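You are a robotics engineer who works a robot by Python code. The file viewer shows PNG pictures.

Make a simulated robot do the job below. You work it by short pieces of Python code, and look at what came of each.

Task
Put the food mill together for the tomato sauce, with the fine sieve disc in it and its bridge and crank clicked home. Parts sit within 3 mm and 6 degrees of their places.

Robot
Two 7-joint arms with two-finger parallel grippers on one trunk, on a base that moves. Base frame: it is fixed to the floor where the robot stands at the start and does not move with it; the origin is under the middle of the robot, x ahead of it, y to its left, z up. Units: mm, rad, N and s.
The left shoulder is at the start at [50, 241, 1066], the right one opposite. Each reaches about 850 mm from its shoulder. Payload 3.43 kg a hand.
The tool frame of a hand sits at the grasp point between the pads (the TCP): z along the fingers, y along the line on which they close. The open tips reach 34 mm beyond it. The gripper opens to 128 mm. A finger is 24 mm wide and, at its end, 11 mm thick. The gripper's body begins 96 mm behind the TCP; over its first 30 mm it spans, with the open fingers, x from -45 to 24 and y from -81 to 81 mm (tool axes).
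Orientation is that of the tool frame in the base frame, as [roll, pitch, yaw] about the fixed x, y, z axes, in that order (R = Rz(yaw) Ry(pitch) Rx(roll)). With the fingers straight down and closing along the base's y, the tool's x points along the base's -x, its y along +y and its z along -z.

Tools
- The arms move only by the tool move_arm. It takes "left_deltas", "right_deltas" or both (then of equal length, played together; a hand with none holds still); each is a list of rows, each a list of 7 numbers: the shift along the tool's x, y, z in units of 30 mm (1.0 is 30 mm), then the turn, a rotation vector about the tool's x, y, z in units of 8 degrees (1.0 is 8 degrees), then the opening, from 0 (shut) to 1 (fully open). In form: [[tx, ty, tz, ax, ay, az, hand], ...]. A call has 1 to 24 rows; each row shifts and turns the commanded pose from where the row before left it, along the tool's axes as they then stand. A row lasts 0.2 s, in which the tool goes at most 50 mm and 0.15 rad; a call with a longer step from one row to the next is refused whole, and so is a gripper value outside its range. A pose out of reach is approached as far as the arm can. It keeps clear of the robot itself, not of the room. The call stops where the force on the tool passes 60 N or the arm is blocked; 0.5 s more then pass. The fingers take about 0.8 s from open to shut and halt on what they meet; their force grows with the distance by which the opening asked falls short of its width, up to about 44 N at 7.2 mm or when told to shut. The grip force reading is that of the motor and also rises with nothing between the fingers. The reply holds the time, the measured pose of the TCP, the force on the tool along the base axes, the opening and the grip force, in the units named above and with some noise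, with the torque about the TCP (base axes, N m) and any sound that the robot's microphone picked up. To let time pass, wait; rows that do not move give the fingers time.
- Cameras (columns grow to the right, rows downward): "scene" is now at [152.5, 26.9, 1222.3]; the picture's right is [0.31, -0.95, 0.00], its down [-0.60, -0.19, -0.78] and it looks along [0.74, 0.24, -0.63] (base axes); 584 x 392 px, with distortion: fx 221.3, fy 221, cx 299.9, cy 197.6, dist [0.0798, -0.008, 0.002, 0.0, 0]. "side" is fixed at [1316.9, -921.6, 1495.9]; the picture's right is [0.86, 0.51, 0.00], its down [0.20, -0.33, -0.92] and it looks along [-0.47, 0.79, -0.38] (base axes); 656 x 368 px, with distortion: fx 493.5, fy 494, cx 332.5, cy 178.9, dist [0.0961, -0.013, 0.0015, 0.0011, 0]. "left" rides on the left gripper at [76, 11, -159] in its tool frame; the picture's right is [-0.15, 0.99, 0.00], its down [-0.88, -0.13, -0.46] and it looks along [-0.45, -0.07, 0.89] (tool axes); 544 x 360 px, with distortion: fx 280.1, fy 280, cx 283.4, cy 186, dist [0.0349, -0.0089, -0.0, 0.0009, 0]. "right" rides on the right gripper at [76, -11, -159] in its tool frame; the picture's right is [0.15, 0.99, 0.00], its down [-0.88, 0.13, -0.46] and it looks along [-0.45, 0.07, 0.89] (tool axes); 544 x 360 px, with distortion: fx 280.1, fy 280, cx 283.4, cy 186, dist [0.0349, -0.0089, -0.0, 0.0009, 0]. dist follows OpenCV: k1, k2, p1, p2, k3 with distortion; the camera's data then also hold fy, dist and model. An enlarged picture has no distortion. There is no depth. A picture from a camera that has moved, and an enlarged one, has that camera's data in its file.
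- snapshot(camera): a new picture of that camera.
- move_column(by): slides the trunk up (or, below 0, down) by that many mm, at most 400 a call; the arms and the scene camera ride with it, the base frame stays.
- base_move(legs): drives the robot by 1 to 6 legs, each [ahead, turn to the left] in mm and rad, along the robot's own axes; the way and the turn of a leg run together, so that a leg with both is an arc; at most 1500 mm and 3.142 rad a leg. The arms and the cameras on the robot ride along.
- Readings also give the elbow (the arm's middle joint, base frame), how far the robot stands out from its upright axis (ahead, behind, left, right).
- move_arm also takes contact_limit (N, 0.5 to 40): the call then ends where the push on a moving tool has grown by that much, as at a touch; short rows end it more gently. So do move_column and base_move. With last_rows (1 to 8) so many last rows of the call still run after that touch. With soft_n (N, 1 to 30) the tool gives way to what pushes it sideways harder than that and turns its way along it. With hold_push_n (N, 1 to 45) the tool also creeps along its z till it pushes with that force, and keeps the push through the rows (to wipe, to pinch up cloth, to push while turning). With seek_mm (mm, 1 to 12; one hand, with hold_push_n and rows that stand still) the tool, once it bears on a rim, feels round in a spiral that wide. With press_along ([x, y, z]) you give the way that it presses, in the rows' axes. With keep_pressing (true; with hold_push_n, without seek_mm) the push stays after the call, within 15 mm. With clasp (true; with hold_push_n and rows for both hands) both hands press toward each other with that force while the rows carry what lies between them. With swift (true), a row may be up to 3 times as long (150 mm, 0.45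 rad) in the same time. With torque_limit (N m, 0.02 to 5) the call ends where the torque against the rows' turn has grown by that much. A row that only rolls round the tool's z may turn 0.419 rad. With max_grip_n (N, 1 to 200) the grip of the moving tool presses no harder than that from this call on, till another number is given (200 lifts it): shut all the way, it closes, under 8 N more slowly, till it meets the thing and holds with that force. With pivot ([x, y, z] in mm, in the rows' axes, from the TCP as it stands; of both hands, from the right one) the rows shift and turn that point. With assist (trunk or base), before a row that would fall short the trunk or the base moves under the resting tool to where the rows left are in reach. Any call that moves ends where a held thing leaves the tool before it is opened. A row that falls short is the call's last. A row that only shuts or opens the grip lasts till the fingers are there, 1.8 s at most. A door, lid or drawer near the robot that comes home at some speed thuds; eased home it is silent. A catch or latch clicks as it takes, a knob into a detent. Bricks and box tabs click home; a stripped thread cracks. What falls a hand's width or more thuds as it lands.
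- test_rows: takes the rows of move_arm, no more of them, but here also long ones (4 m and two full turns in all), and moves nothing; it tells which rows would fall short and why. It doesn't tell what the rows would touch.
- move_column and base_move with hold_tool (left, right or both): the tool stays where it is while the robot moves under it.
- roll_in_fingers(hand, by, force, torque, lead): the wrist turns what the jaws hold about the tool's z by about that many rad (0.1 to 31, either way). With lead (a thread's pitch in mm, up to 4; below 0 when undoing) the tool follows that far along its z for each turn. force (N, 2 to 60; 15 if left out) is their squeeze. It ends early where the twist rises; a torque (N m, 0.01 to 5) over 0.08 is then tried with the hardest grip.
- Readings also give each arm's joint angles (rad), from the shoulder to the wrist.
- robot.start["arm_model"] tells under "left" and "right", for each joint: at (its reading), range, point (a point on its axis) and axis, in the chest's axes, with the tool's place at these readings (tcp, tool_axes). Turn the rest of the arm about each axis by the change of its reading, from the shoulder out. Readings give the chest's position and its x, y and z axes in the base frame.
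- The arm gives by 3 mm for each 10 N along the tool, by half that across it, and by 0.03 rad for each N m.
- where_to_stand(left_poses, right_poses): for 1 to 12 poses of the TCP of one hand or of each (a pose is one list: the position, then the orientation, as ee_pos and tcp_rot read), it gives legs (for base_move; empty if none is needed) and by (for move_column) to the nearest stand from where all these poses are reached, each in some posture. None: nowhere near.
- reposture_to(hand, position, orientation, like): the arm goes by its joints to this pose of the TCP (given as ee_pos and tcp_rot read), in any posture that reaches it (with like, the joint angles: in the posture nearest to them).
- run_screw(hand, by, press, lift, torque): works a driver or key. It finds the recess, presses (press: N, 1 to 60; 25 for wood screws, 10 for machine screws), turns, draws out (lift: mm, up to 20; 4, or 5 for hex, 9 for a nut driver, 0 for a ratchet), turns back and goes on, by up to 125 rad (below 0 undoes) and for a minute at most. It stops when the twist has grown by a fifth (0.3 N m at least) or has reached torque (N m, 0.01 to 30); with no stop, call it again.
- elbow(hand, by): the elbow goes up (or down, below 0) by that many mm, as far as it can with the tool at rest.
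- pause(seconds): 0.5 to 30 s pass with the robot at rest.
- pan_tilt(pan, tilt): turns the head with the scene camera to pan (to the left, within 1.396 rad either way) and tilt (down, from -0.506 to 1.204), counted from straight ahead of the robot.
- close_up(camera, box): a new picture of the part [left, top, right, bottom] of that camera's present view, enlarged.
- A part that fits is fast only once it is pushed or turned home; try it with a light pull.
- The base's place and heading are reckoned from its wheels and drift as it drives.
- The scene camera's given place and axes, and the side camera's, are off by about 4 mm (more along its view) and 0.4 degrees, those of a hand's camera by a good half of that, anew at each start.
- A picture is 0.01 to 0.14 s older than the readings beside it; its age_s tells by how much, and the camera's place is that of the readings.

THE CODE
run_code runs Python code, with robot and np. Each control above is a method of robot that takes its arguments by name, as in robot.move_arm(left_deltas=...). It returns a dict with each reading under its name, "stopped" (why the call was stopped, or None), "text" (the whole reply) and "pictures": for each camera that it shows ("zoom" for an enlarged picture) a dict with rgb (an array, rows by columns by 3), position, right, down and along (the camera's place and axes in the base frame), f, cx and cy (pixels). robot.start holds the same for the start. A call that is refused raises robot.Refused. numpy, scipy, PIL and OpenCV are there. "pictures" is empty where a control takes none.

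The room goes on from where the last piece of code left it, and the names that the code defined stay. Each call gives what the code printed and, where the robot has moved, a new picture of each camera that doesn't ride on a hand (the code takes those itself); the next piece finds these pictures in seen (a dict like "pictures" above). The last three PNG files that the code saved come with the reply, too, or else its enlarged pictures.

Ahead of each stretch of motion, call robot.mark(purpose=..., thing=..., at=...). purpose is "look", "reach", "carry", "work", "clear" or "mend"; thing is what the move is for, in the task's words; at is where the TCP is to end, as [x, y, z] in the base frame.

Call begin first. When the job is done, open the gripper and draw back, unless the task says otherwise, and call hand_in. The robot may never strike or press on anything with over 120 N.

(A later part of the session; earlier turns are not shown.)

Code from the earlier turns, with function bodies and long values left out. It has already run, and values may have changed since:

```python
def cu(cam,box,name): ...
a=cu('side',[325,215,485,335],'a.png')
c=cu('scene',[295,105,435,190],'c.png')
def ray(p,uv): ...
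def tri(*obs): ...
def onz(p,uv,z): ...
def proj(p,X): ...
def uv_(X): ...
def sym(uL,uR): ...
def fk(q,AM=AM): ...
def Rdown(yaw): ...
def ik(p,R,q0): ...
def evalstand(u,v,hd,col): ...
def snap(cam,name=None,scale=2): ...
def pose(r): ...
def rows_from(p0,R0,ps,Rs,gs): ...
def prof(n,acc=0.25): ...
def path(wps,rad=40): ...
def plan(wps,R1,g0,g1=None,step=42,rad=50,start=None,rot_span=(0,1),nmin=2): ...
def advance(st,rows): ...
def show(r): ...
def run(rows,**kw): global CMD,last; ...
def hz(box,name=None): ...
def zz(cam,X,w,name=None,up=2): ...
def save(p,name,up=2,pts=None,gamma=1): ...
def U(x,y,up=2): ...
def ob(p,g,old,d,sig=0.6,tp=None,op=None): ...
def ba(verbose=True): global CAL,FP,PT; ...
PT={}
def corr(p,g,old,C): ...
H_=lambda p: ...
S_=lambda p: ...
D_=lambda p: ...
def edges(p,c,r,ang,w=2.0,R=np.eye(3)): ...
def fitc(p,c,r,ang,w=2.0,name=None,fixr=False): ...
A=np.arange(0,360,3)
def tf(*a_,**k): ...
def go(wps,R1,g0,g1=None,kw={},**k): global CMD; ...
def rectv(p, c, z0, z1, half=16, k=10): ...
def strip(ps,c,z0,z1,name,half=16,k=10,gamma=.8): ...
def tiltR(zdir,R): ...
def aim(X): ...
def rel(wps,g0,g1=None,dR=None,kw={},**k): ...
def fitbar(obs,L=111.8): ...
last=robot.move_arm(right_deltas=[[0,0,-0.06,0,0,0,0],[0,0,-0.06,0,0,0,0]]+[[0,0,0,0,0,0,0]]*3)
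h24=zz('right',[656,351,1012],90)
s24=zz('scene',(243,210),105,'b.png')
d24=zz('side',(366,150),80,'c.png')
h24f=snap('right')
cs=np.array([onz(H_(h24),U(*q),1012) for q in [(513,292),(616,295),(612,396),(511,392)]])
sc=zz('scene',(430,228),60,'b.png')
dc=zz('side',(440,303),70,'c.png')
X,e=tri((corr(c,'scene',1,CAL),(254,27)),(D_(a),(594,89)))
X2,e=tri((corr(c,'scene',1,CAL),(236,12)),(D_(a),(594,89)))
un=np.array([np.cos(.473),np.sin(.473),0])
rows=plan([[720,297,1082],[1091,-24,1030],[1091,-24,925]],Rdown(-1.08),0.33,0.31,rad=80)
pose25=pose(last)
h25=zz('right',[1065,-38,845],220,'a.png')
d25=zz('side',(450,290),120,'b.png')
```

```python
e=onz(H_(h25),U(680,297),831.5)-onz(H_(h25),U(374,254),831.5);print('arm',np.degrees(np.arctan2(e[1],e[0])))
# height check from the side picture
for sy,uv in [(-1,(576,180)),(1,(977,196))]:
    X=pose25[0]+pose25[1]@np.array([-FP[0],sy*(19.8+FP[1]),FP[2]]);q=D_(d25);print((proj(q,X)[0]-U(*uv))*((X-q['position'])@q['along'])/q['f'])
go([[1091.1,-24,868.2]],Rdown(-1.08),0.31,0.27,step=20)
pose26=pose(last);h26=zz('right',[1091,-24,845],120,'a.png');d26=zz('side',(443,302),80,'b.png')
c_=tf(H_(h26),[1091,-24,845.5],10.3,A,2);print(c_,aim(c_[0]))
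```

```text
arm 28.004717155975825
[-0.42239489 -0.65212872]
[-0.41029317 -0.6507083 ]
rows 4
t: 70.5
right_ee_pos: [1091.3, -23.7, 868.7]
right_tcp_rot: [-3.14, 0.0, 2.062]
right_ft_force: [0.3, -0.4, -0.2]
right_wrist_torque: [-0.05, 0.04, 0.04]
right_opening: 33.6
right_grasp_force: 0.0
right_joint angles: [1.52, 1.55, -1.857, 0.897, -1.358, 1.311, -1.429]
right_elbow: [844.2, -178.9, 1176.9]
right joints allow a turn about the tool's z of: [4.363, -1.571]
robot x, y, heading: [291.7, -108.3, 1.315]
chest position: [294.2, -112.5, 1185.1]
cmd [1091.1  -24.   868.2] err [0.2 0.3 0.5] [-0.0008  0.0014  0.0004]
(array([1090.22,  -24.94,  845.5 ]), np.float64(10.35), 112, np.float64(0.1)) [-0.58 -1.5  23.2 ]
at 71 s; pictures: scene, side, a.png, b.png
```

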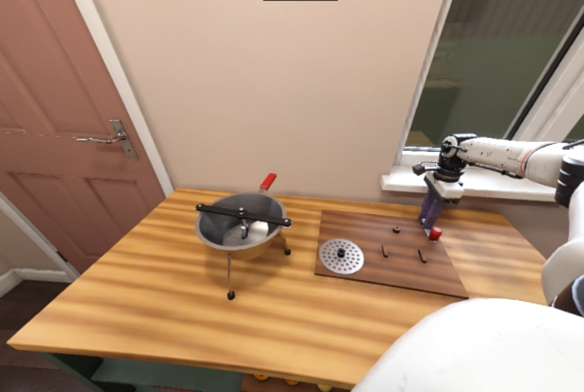

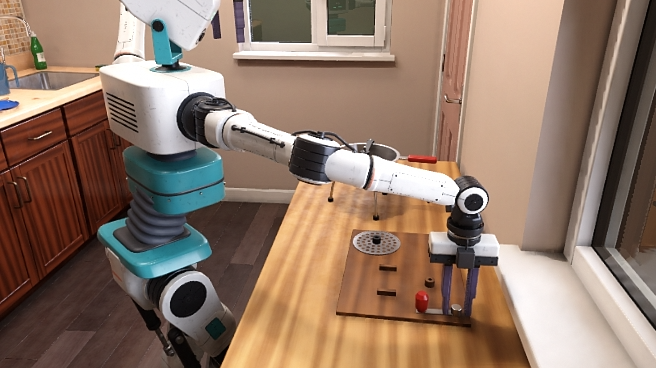

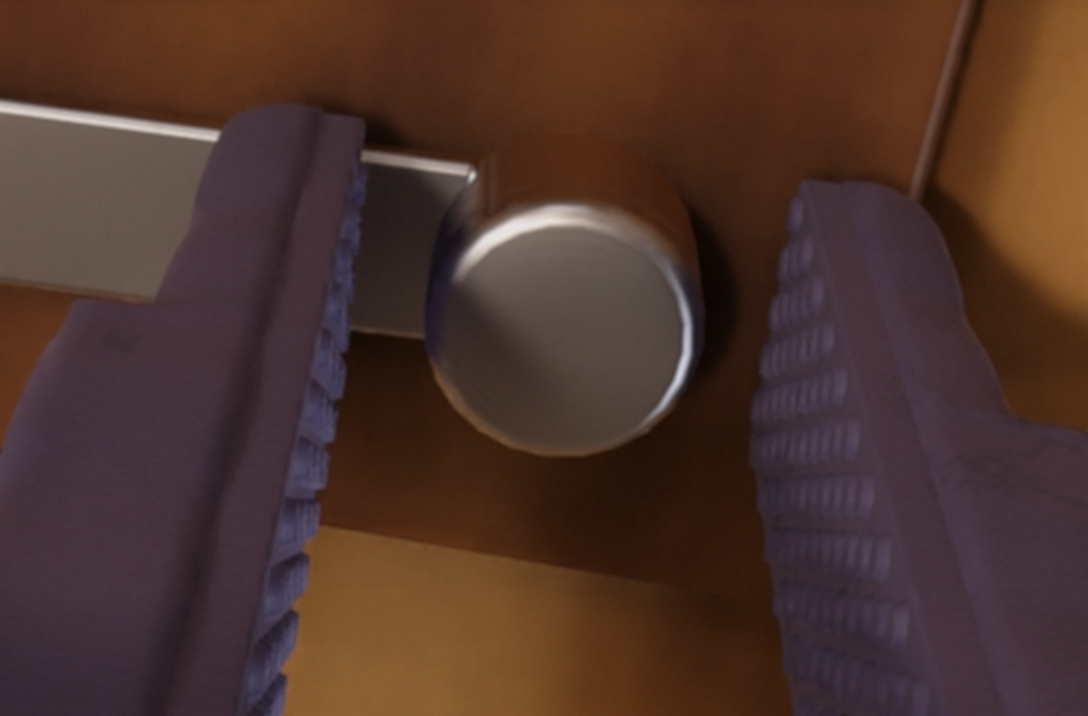

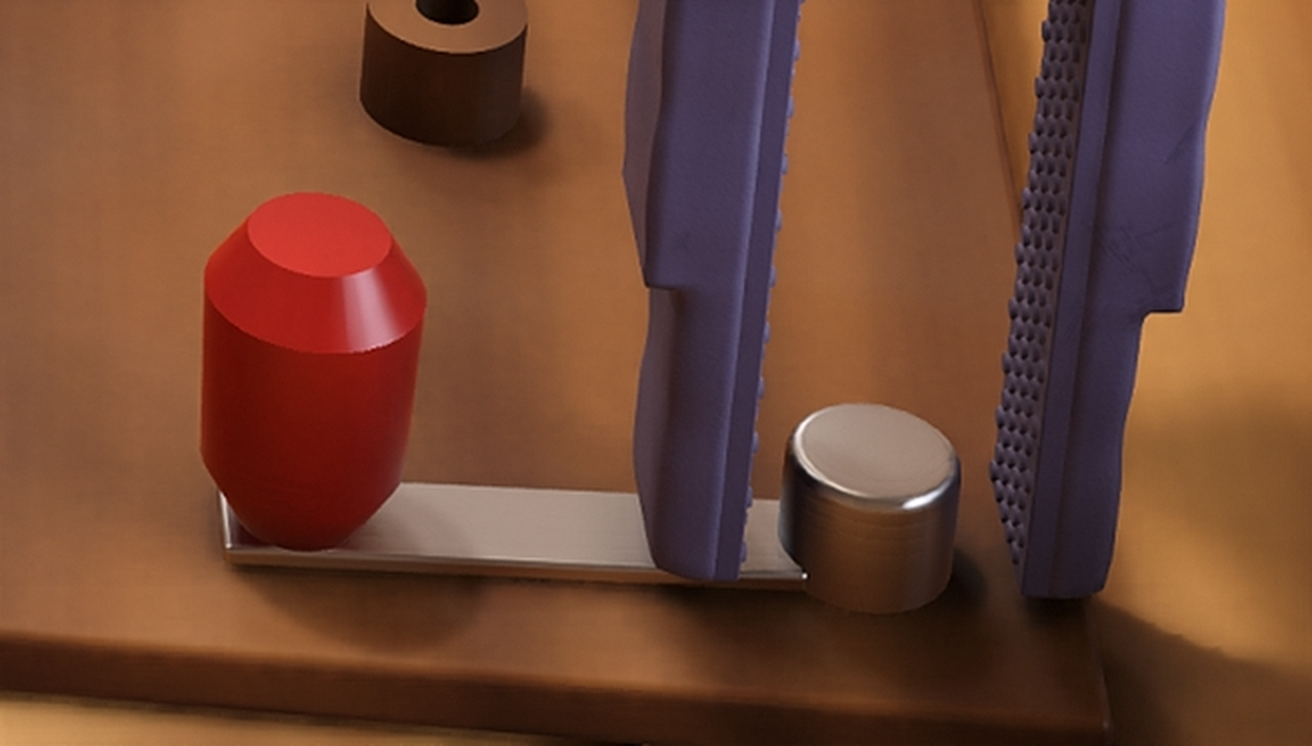

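```python
CMD=pose(last)
run([[-0.01,-0.02,0.02,0,0,0,0.23],[0,0,0,0,0,0,0]])
assert 18<last['right_opening']<23
h27=snap('right');pose27=pose(last)
robot.mark(purpose='carry',thing='crank',at=[656,350.3,1041])
p0=pose(last)[0]
go([p0+[-5,0,90],[860,175,1085],[656,350.3,1085],[656,350.3,1064]],Rdown(-1.08-np.radians(2.4)),0,rad=80,rot_span=(.15,.8))
pose28=pose(last)
h28=zz('right',(235,170),240,'a.png');s28=zz('scene',(232,205),80,'b.png');d28=zz('side',(358,138),80,'c.png')
```

```text
t: 71.3
right_ee_pos: [1091.4, -23.6, 868.6]
right_tcp_rot: [-3.141, 0.0, 2.062]
right_ft_force: [0.3, 0.2, 3.2]
right_wrist_torque: [0.0, -0.02, -0.01]
right_opening: 20.7
right_grasp_force: 43.2
right_joint angles: [1.518, 1.55, -1.857, 0.895, -1.356, 1.311, -1.429]
right_elbow: [844.2, -178.9, 1176.9]
right joints allow a turn about the tool's z of: [4.363, -1.571]
robot x, y, heading: [291.7, -108.2, 1.315]
chest position: [294.0, -112.5, 1185.2]
cmd [1090.9  -24.2  868.1] err [0.5 0.6 0.5] [ 0.0005 -0.0009  0.    ]
rows 22
t: 76.0
right_ee_pos: [656.4, 350.3, 1061.9]
right_tcp_rot: [3.14, -0.002, 2.022]
right_ft_force: [0.4, -0.2, -0.8]
right_wrist_torque: [0.05, -0.04, 0.0]
right_opening: 20.7
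right_grasp_force: 44.3
right_joint angles: [1.78, 0.639, -1.536, 1.337, -1.443, 1.765, 0.005]
right_elbow: [769.3, 81.1, 1239.0]
right joints allow a turn about the tool's z of: [2.967, -2.967]
robot x, y, heading: [291.7, -108.3, 1.315]
chest position: [293.1, -112.6, 1183.1]
cmd [ 656.   350.3 1064. ] err [ 0.4  0.  -2.1] [ 0.0025 -0.0006  0.0023]
at 76 s; pictures: scene, side, a.png, b.png, c.png
```

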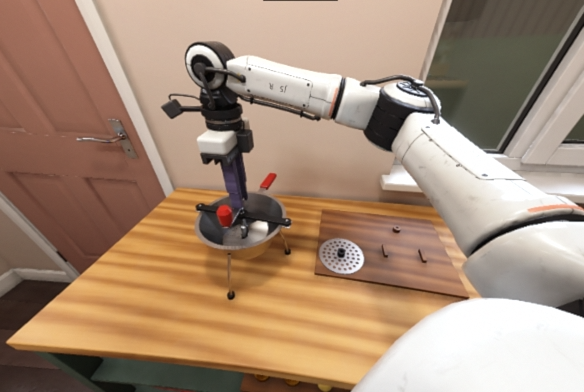

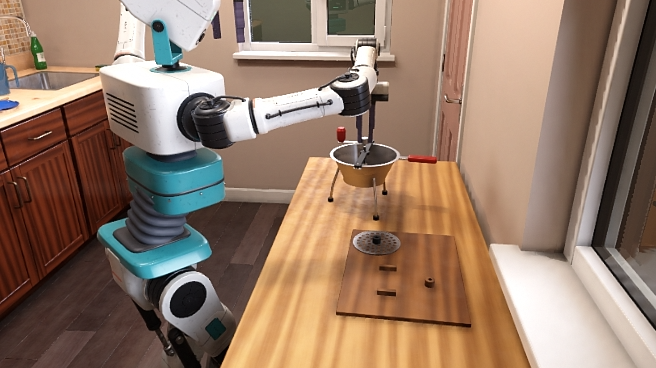

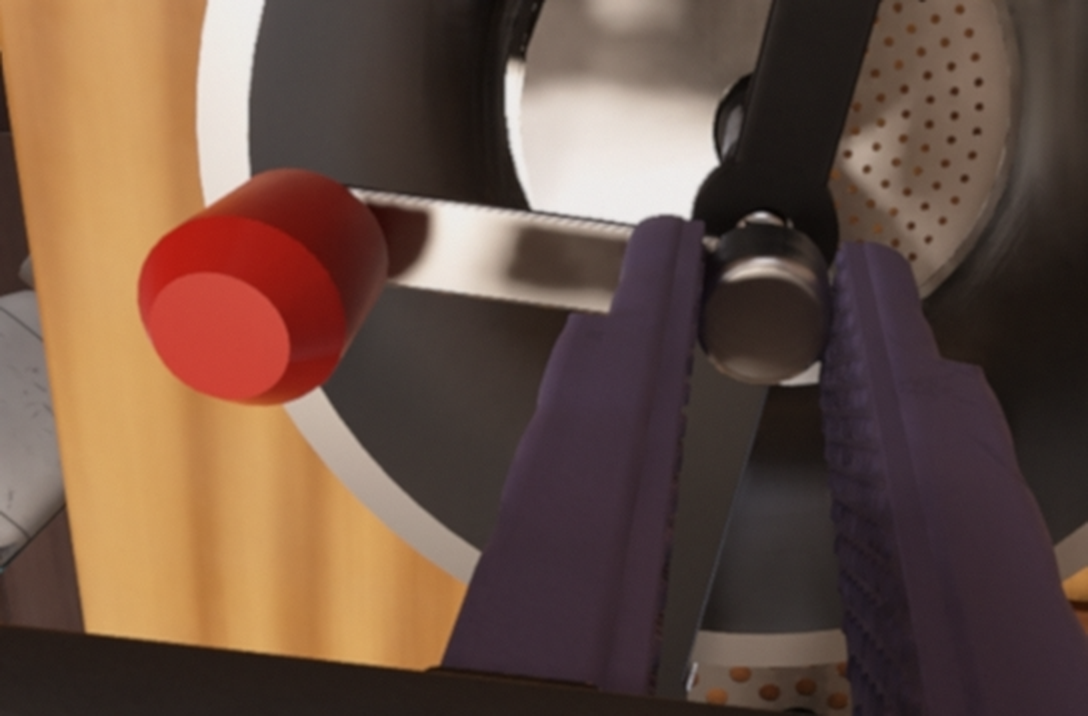

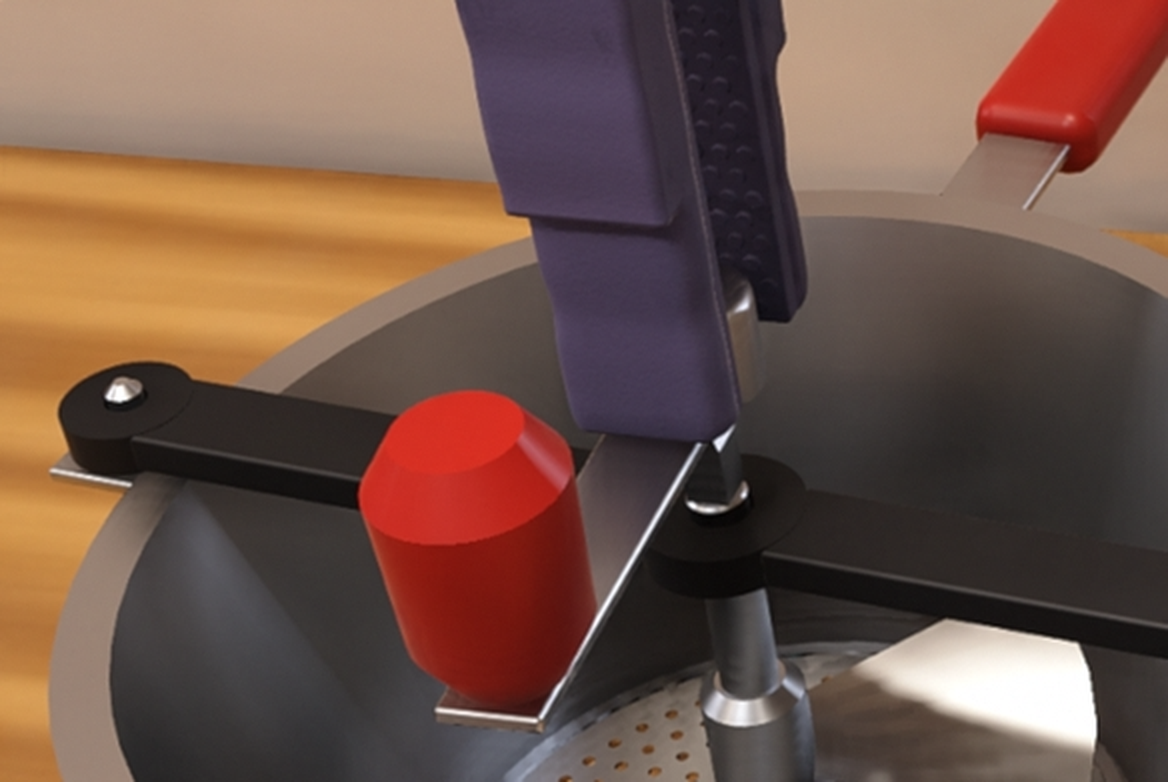

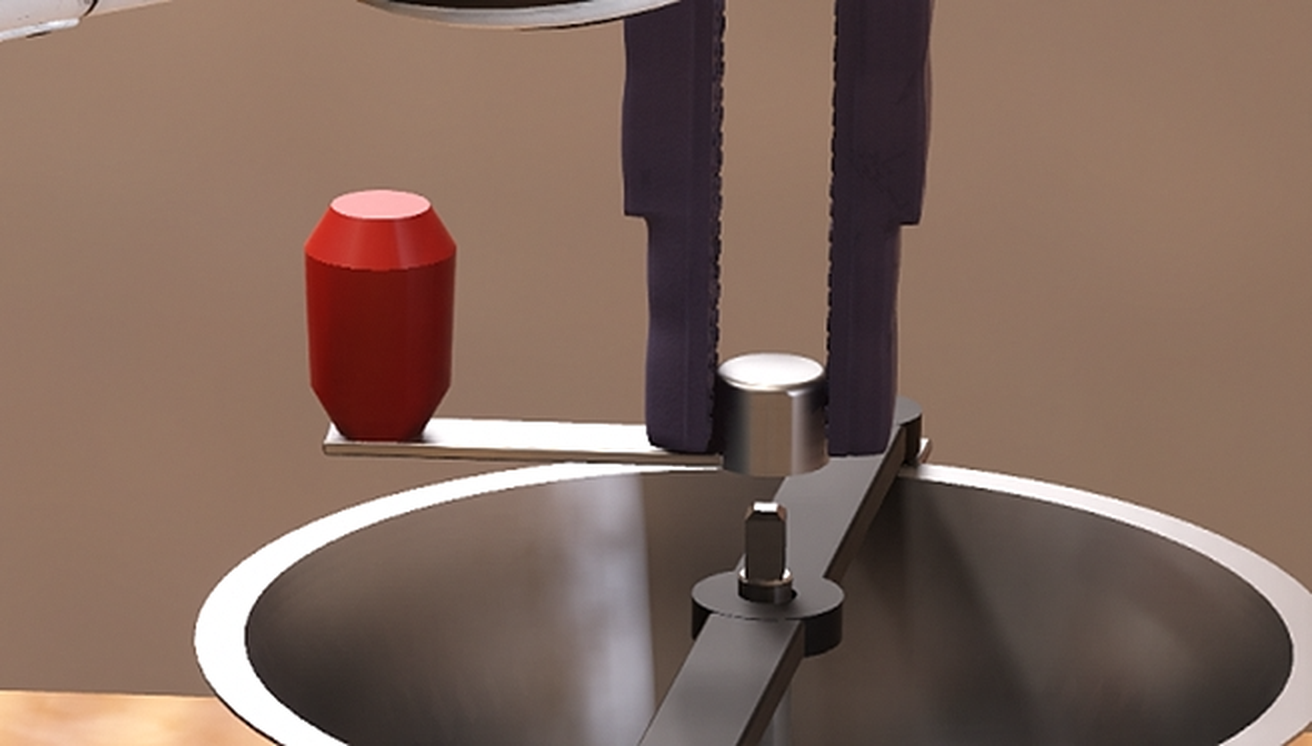

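```python
T=np.array([656,350.3,1014.3])
s28b=zz('scene',[656,350,1020],70);d28b=zz('side',(366,142),70);h28b=zz('right',(284,155),90)
strip([S_(s28b),D_(d28b),H_(h28b)],T,980,1055,'a.png',half=17,k=12,gamma=.6)
K,e=tri((S_(s28),U(457,432)),(D_(d28),U(381,204)));print('knob',K,e,onz(H_(h28),U(219,335),K[2]))
zt=K[2]-29.6
c_=tf(H_(h28b),[656,350,zt],10.3,A,2,'b.png');print(c_,aim(c_[0]))
print('boss',tf(H_(h28b),[656.1,350.8,998],14,np.r_[20:70:2,150:200:2],2,fixr=True))
h28f=snap('right');print('rim',tf(H_(h28f),[656,351.7,989],97,A,3),'rim24',tf(H_(h24f),[656,351.7,989],97,A,3))
e=onz(H_(h28),U(633,226),zt-14)-onz(H_(h28),U(352,188),zt-14);print('arm',np.degrees(np.arctan2(e[1],e[0])))
e=onz(S_(s28),U(701,447),zt-14)-onz(S_(s28),U(541,719),zt-14);print('arm',np.degrees(np.arctan2(e[1],e[0])))
print('hub from knob',K[:2]+72.1*np.array([np.cos(np.radians(25.7)),np.sin(np.radians(25.7))]))
```

```text
right dir [ 0.791 -0.611  0.   ]
right dir [0.874 0.486 0.   ]
right dir [-0.815 -0.579  0.   ]
knob [ 591.6  319.6 1069.5] [0.1, 0.1] [ 590.70965323  318.28861519 1069.5       ]
(array([ 656.21,  349.35, 1039.9 ]), np.float64(10.57), 99, np.float64(0.13)) [-0.82 -0.62 22.  ]
boss (array([655.28, 350.86, 998.  ]), np.float64(14.0), 48, np.float64(0.17))
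rim (array([656.22, 349.48, 989.  ]), np.float64(96.87), 90, np.float64(0.06)) rim24 (array([656.11, 349.62, 989.  ]), np.float64(97.07), 94, np.float64(0.08))
arm 25.939527094048646
arm 25.375728318713133
hub from knob [656.56765324 350.86682   ]
at 76 s; pictures: a.png, b.png
```

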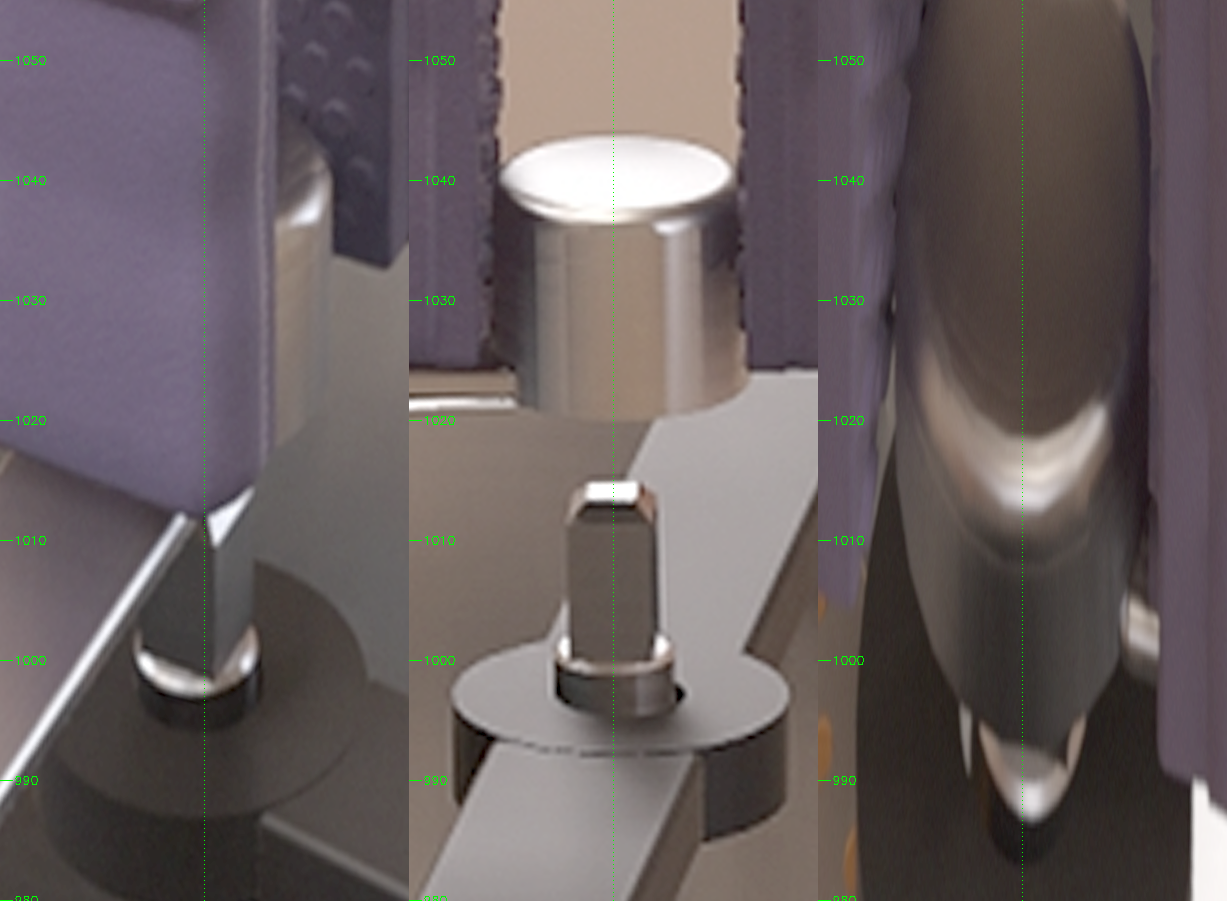

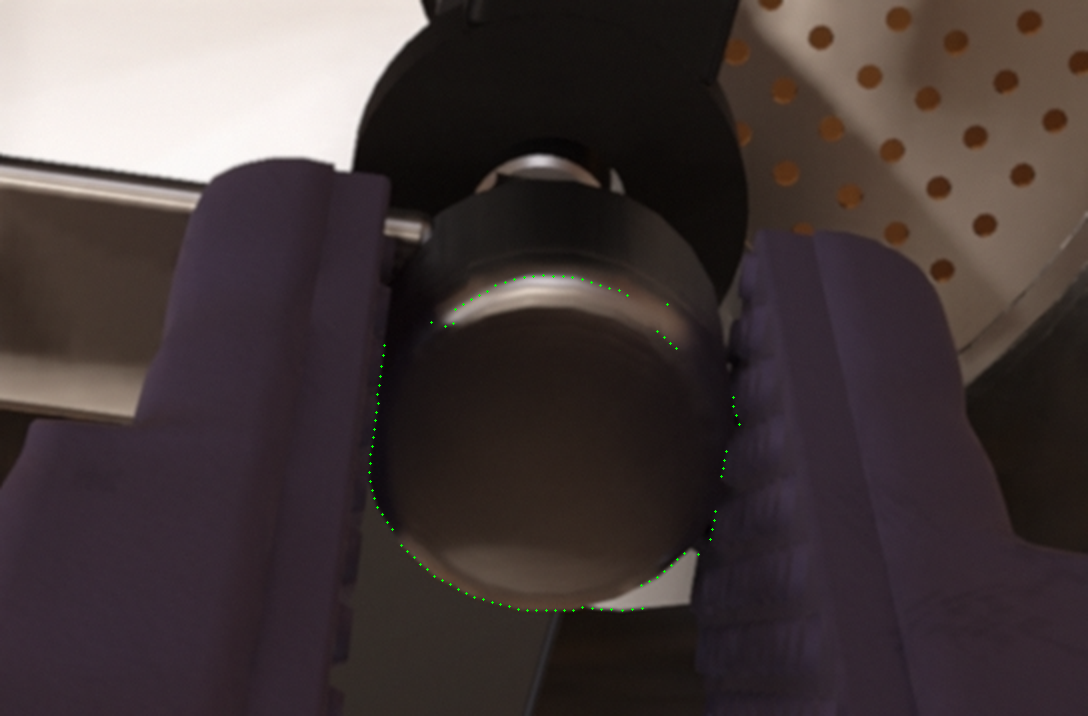

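```python
rel([[-0.4,-0.1,-5],[-0.4,-0.1,-23.5]],0,step=3,rad=2,kw=dict(contact_limit=5))
s29=zz('scene',(232,205),80,'b.png');d29=zz('side',(358,138),80,'c.png')
strip([S_(s29),D_(d29)],T,980,1055,'a.png',half=17,k=10,gamma=.6)
```

```text
rows 11
t: 78.4
right_ee_pos: [656.1, 351.3, 1041.1]
right_tcp_rot: [3.137, -0.003, 2.012]
right_ft_force: [0.9, 0.4, 2.5]
right_wrist_torque: [0.08, -0.09, 0.0]
right_opening: 20.7
right_grasp_force: 43.9
right_joint angles: [1.745, 0.653, -1.546, 1.368, -1.464, 1.723, 0.024]
right_elbow: [772.5, 75.3, 1230.6]
right joints allow a turn about the tool's z of: [2.967, -2.967]
robot x, y, heading: [291.7, -108.3, 1.315]
chest position: [292.9, -112.9, 1183.2]
cmd [ 656.   350.2 1038.4] err [0.1 1.1 2.7] [ 0.0022 -0.0023 -0.01  ]
right dir [ 0.791 -0.611  0.   ]
right dir [0.874 0.486 0.   ]
at 78 s; pictures: scene, side, b.png, c.png, a.png
```

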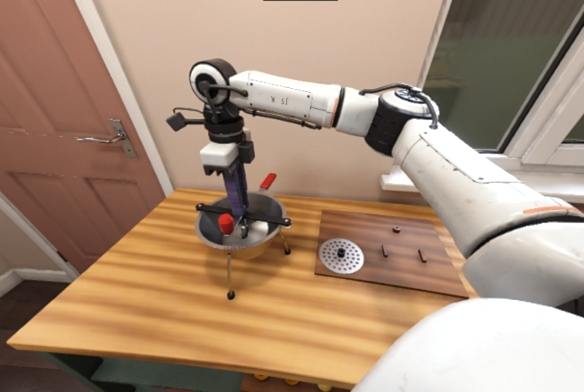

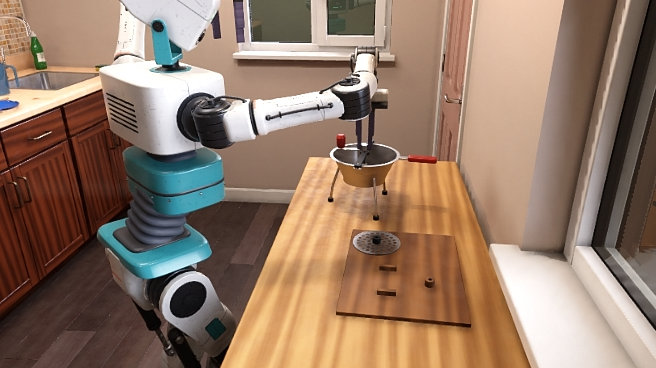

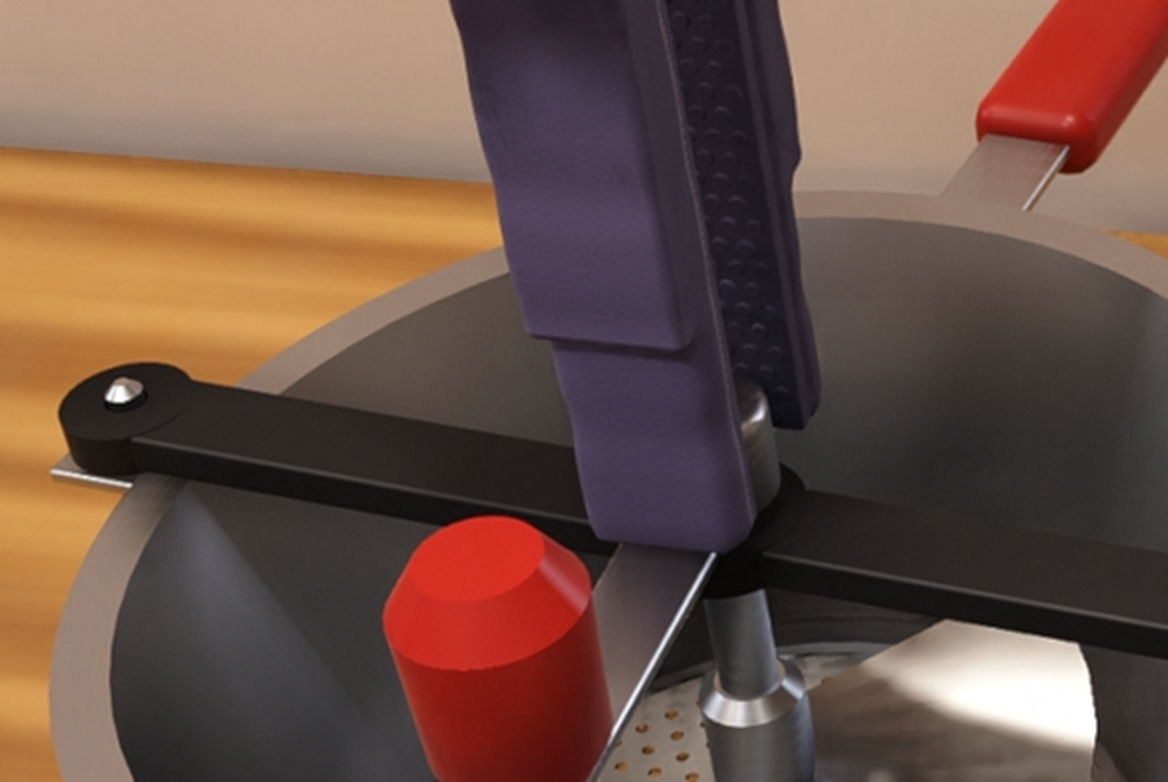

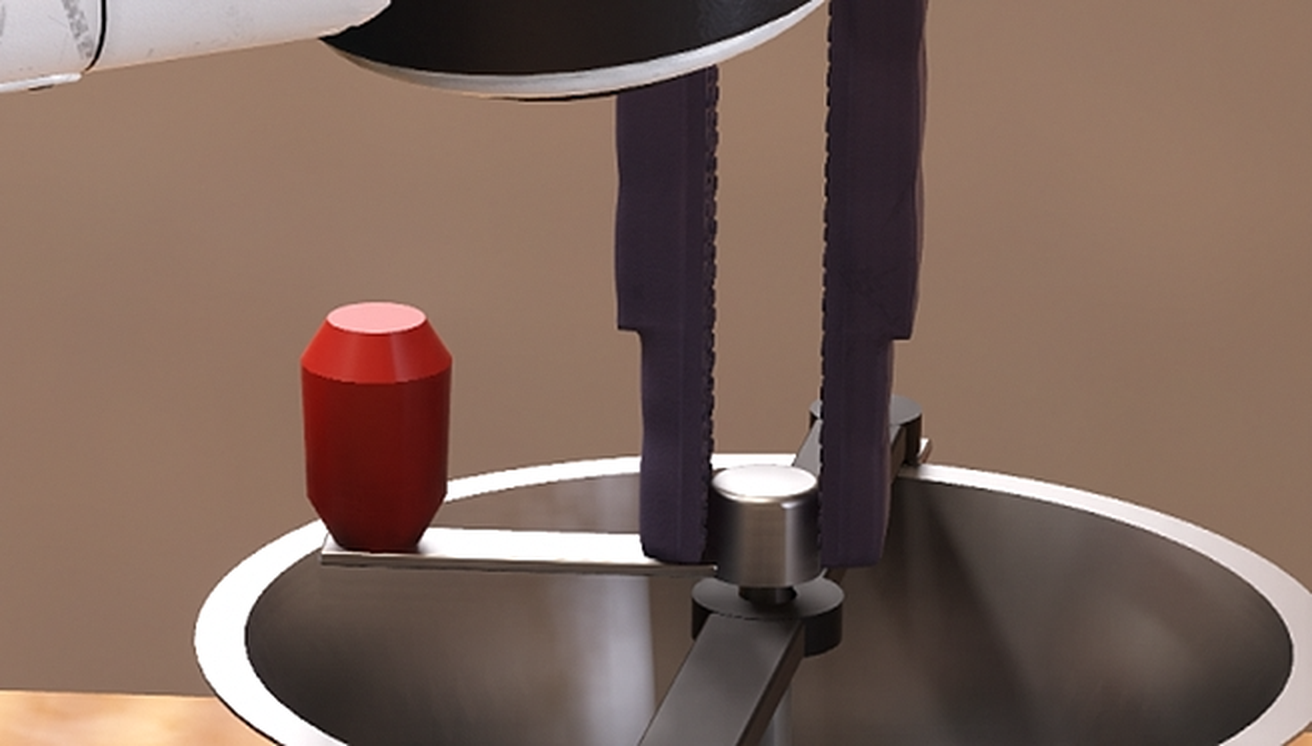

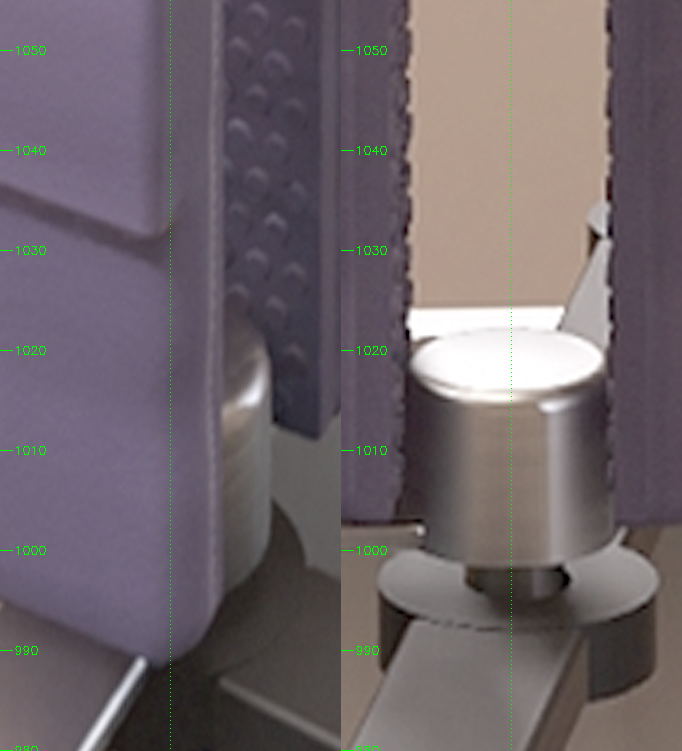

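```python
robot.mark(purpose='work',thing='crank',at=[656,350.5,1040])
last=robot.move_arm(right_deltas=[[0,0,0.04,0,0,0,0]]*6+[[0,0,0,0,0,0,0]]*2,contact_limit=30);show(last)
d30=zz('side',(358,138),80,'c.png')
```

```text
t: 80.2
right_ee_pos: [656.4, 351.4, 1040.4]
right_tcp_rot: [3.134, -0.006, 2.013]
right_ft_force: [3.2, 0.2, 13.2]
right_mean force: [3.48, 0.55, 13.29]
right_wrist_torque: [-0.01, -0.11, -0.02]
right_opening: 20.7
right_grasp_force: 44.2
right_joint angles: [1.742, 0.654, -1.545, 1.372, -1.47, 1.719, 0.028]
right_elbow: [774.7, 78.4, 1227.0]
right joints allow a turn about the tool's z of: [2.967, -2.967]
robot x, y, heading: [291.7, -108.2, 1.315]
chest position: [293.6, -112.8, 1183.1]
heard: snap
at 80 s; pictures: scene, side, c.png
```

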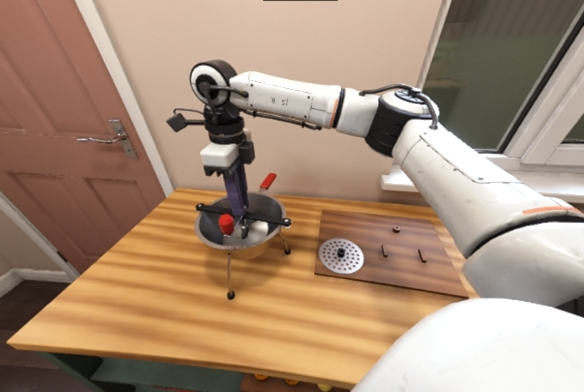

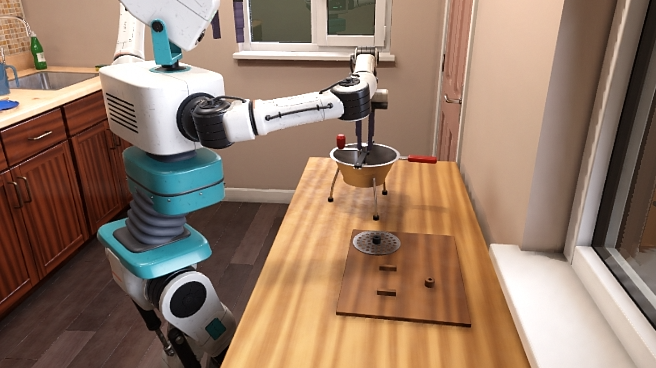

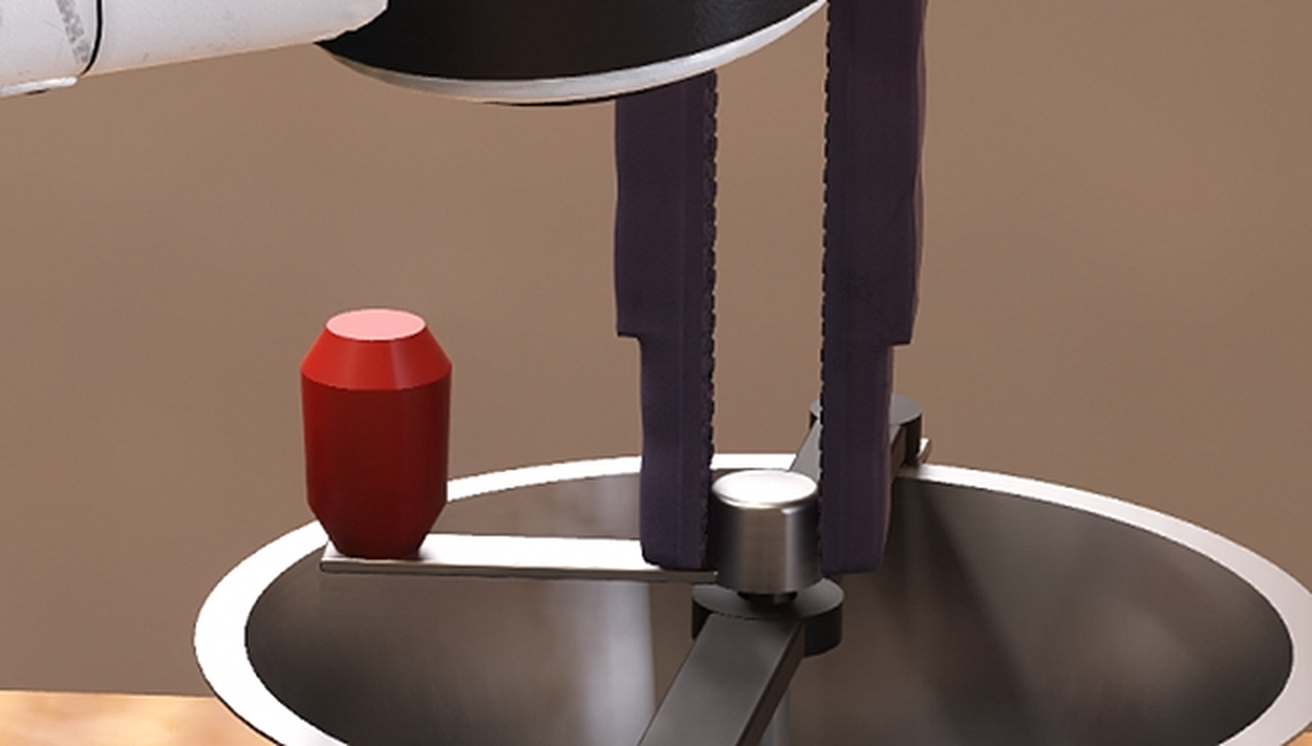

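```python
s30=zz('scene',(243,222),80)
last=robot.move_arm(right_deltas=[[0,0,-0.1,0,0,0,0],[0,0,-0.1,0,0,0,0],[0,0,-0.09,0,0,0,0],[0,0,-0.06,0,0,0,0]]+[[0,0,0,0,0,0,0]]*3);show(last)
d31=zz('side',(358,138),80,'c.png');s31=zz('scene',(243,222),80)
strip([S_(s30),S_(s31),D_(d30),D_(d31)],T,905,1035,'a.png',half=17,k=7,gamma=.6)
```

```text
t: 81.7
right_ee_pos: [656.6, 351.0, 1042.2]
right_tcp_rot: [3.138, -0.001, 2.015]
right_ft_force: [0.1, -0.1, -2.2]
right_mean force: [0.32, 0.21, -2.61]
right_wrist_torque: [0.0, -0.05, -0.03]
right_opening: 20.7
right_grasp_force: 44.3
right_joint angles: [1.745, 0.651, -1.543, 1.365, -1.463, 1.73, 0.023]
right_elbow: [771.4, 76.7, 1228.7]
right joints allow a turn about the tool's z of: [2.967, -2.967]
robot x, y, heading: [291.7, -108.3, 1.315]
chest position: [293.5, -113.4, 1183.9]
right dir [ 0.792 -0.611  0.   ]
right dir [ 0.791 -0.611  0.   ]
right dir [0.874 0.486 0.   ]
right dir [0.874 0.486 0.   ]
at 82 s; pictures: scene, side, c.png, a.png
```

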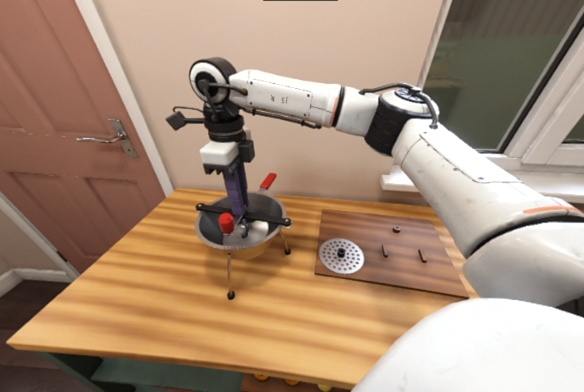

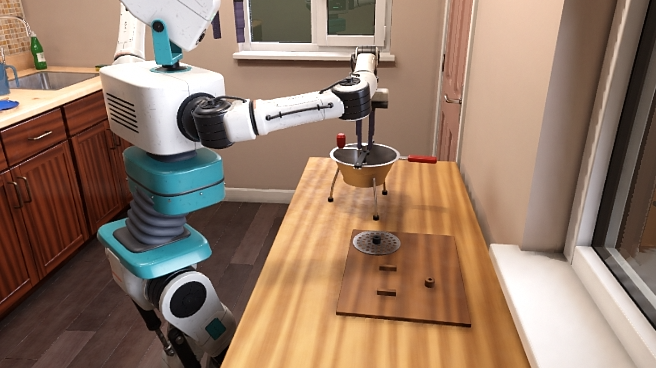

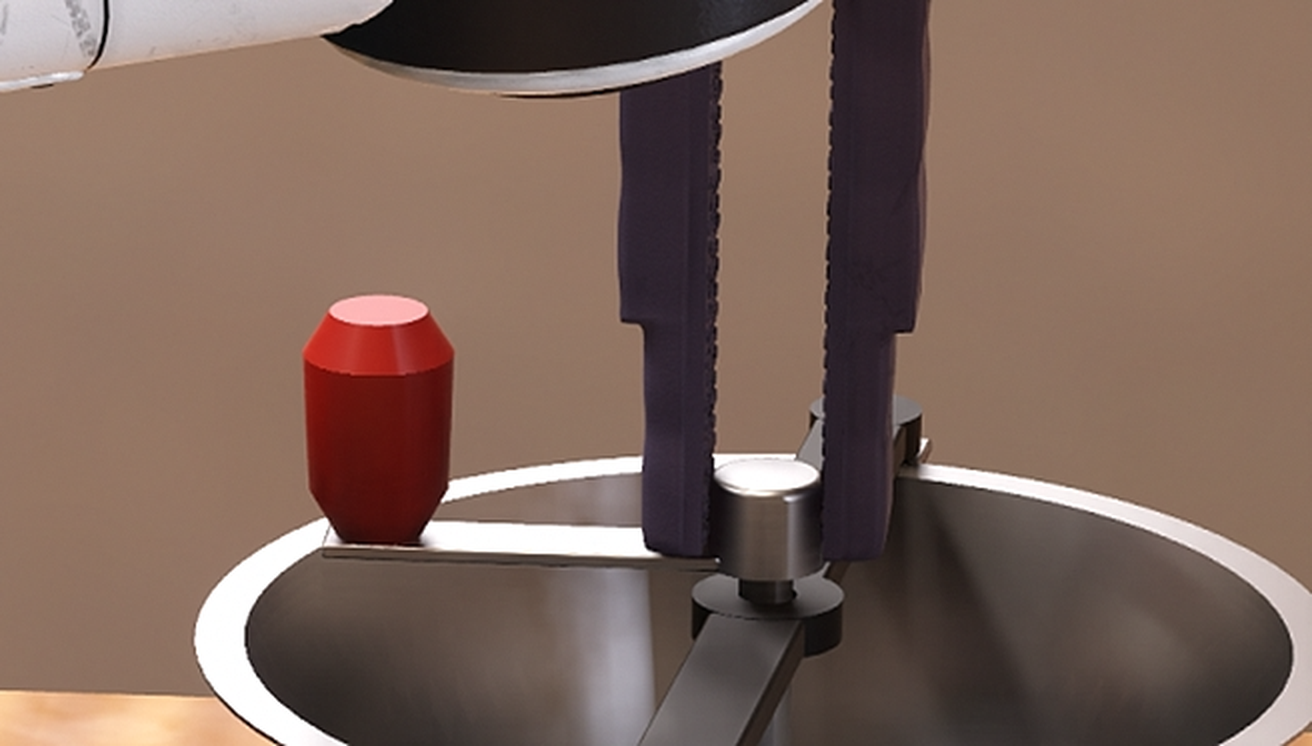

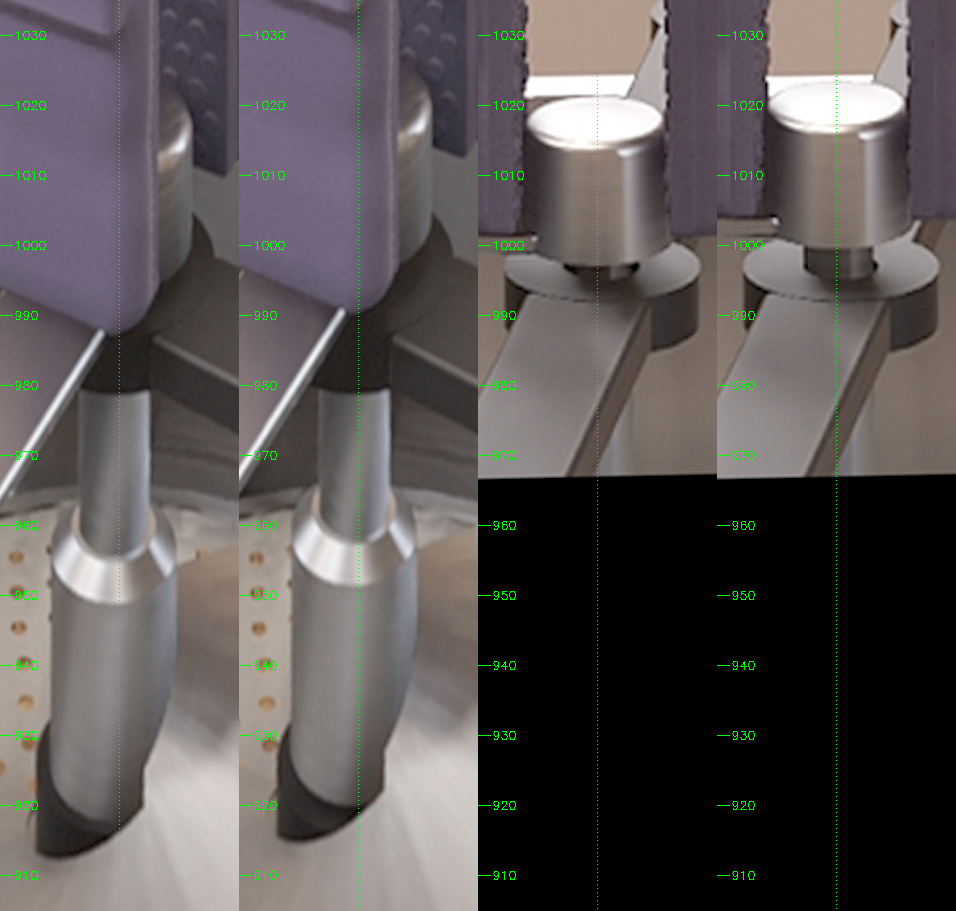

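```python
robot.mark(purpose='clear',thing='crank',at=[645,330,1175])
CMD=pose(last);p0,R0=CMD
rows=[[0,0,0.07,0,0,0,0],[0,0,0.045,0,0,0,0],[0,0,0,0,0,0,0.33]]
up=plan([p0+[0,0,70],[645,330,1175]],R0,0.33,step=32,start=advance(CMD,rows))
n=len(up)
for i,r_ in enumerate(up):
    if advance(CMD,rows+up[:i])[0][2]>1105: r_[6]=0.7
print([r_[6] for r_ in up],robot.test_rows(right_deltas=rows+up)['text'])
run(rows+up)
s32=zz('scene',(243,222),120,'b.png');d32=zz('side',(372,172),170,'c.png');d32b=zz('side',(358,145),80);s32b=zz('scene',(243,222),80)
strip([S_(s30),S_(s32b),D_(d30),D_(d32b)],T,905,1035,'a.png',half=17,k=7,gamma=.6)
```

```text
[0.33, 0.33, 0.33, 0.7, 0.7, 0.7] every row is in reach
t: 84.6
right_ee_pos: [646.8, 327.8, 1177.1]
right_tcp_rot: [3.136, -0.006, 2.019]
right_ft_force: [0.2, -0.6, -0.1]
right_wrist_torque: [0.0, 0.0, 0.01]
right_opening: 89.2
right_grasp_force: 0.0
right_joint angles: [2.115, 0.583, -1.723, 1.251, -1.187, 1.852, -0.017]
right_elbow: [745.4, 58.1, 1322.3]
right joints allow a turn about the tool's z of: [3.142, -2.967]
robot x, y, heading: [291.7, -108.2, 1.315]
chest position: [293.4, -113.6, 1184.2]
cmd [ 645.  330. 1175.] err [ 1.8 -2.2  2.1] [0.0054 0.0004 0.004 ]
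right dir [ 0.792 -0.611  0.   ]
right dir [ 0.791 -0.611  0.   ]
right dir [0.874 0.486 0.   ]
right dir [0.874 0.486 0.   ]
at 85 s; pictures: scene, side, b.png, c.png, a.png
```

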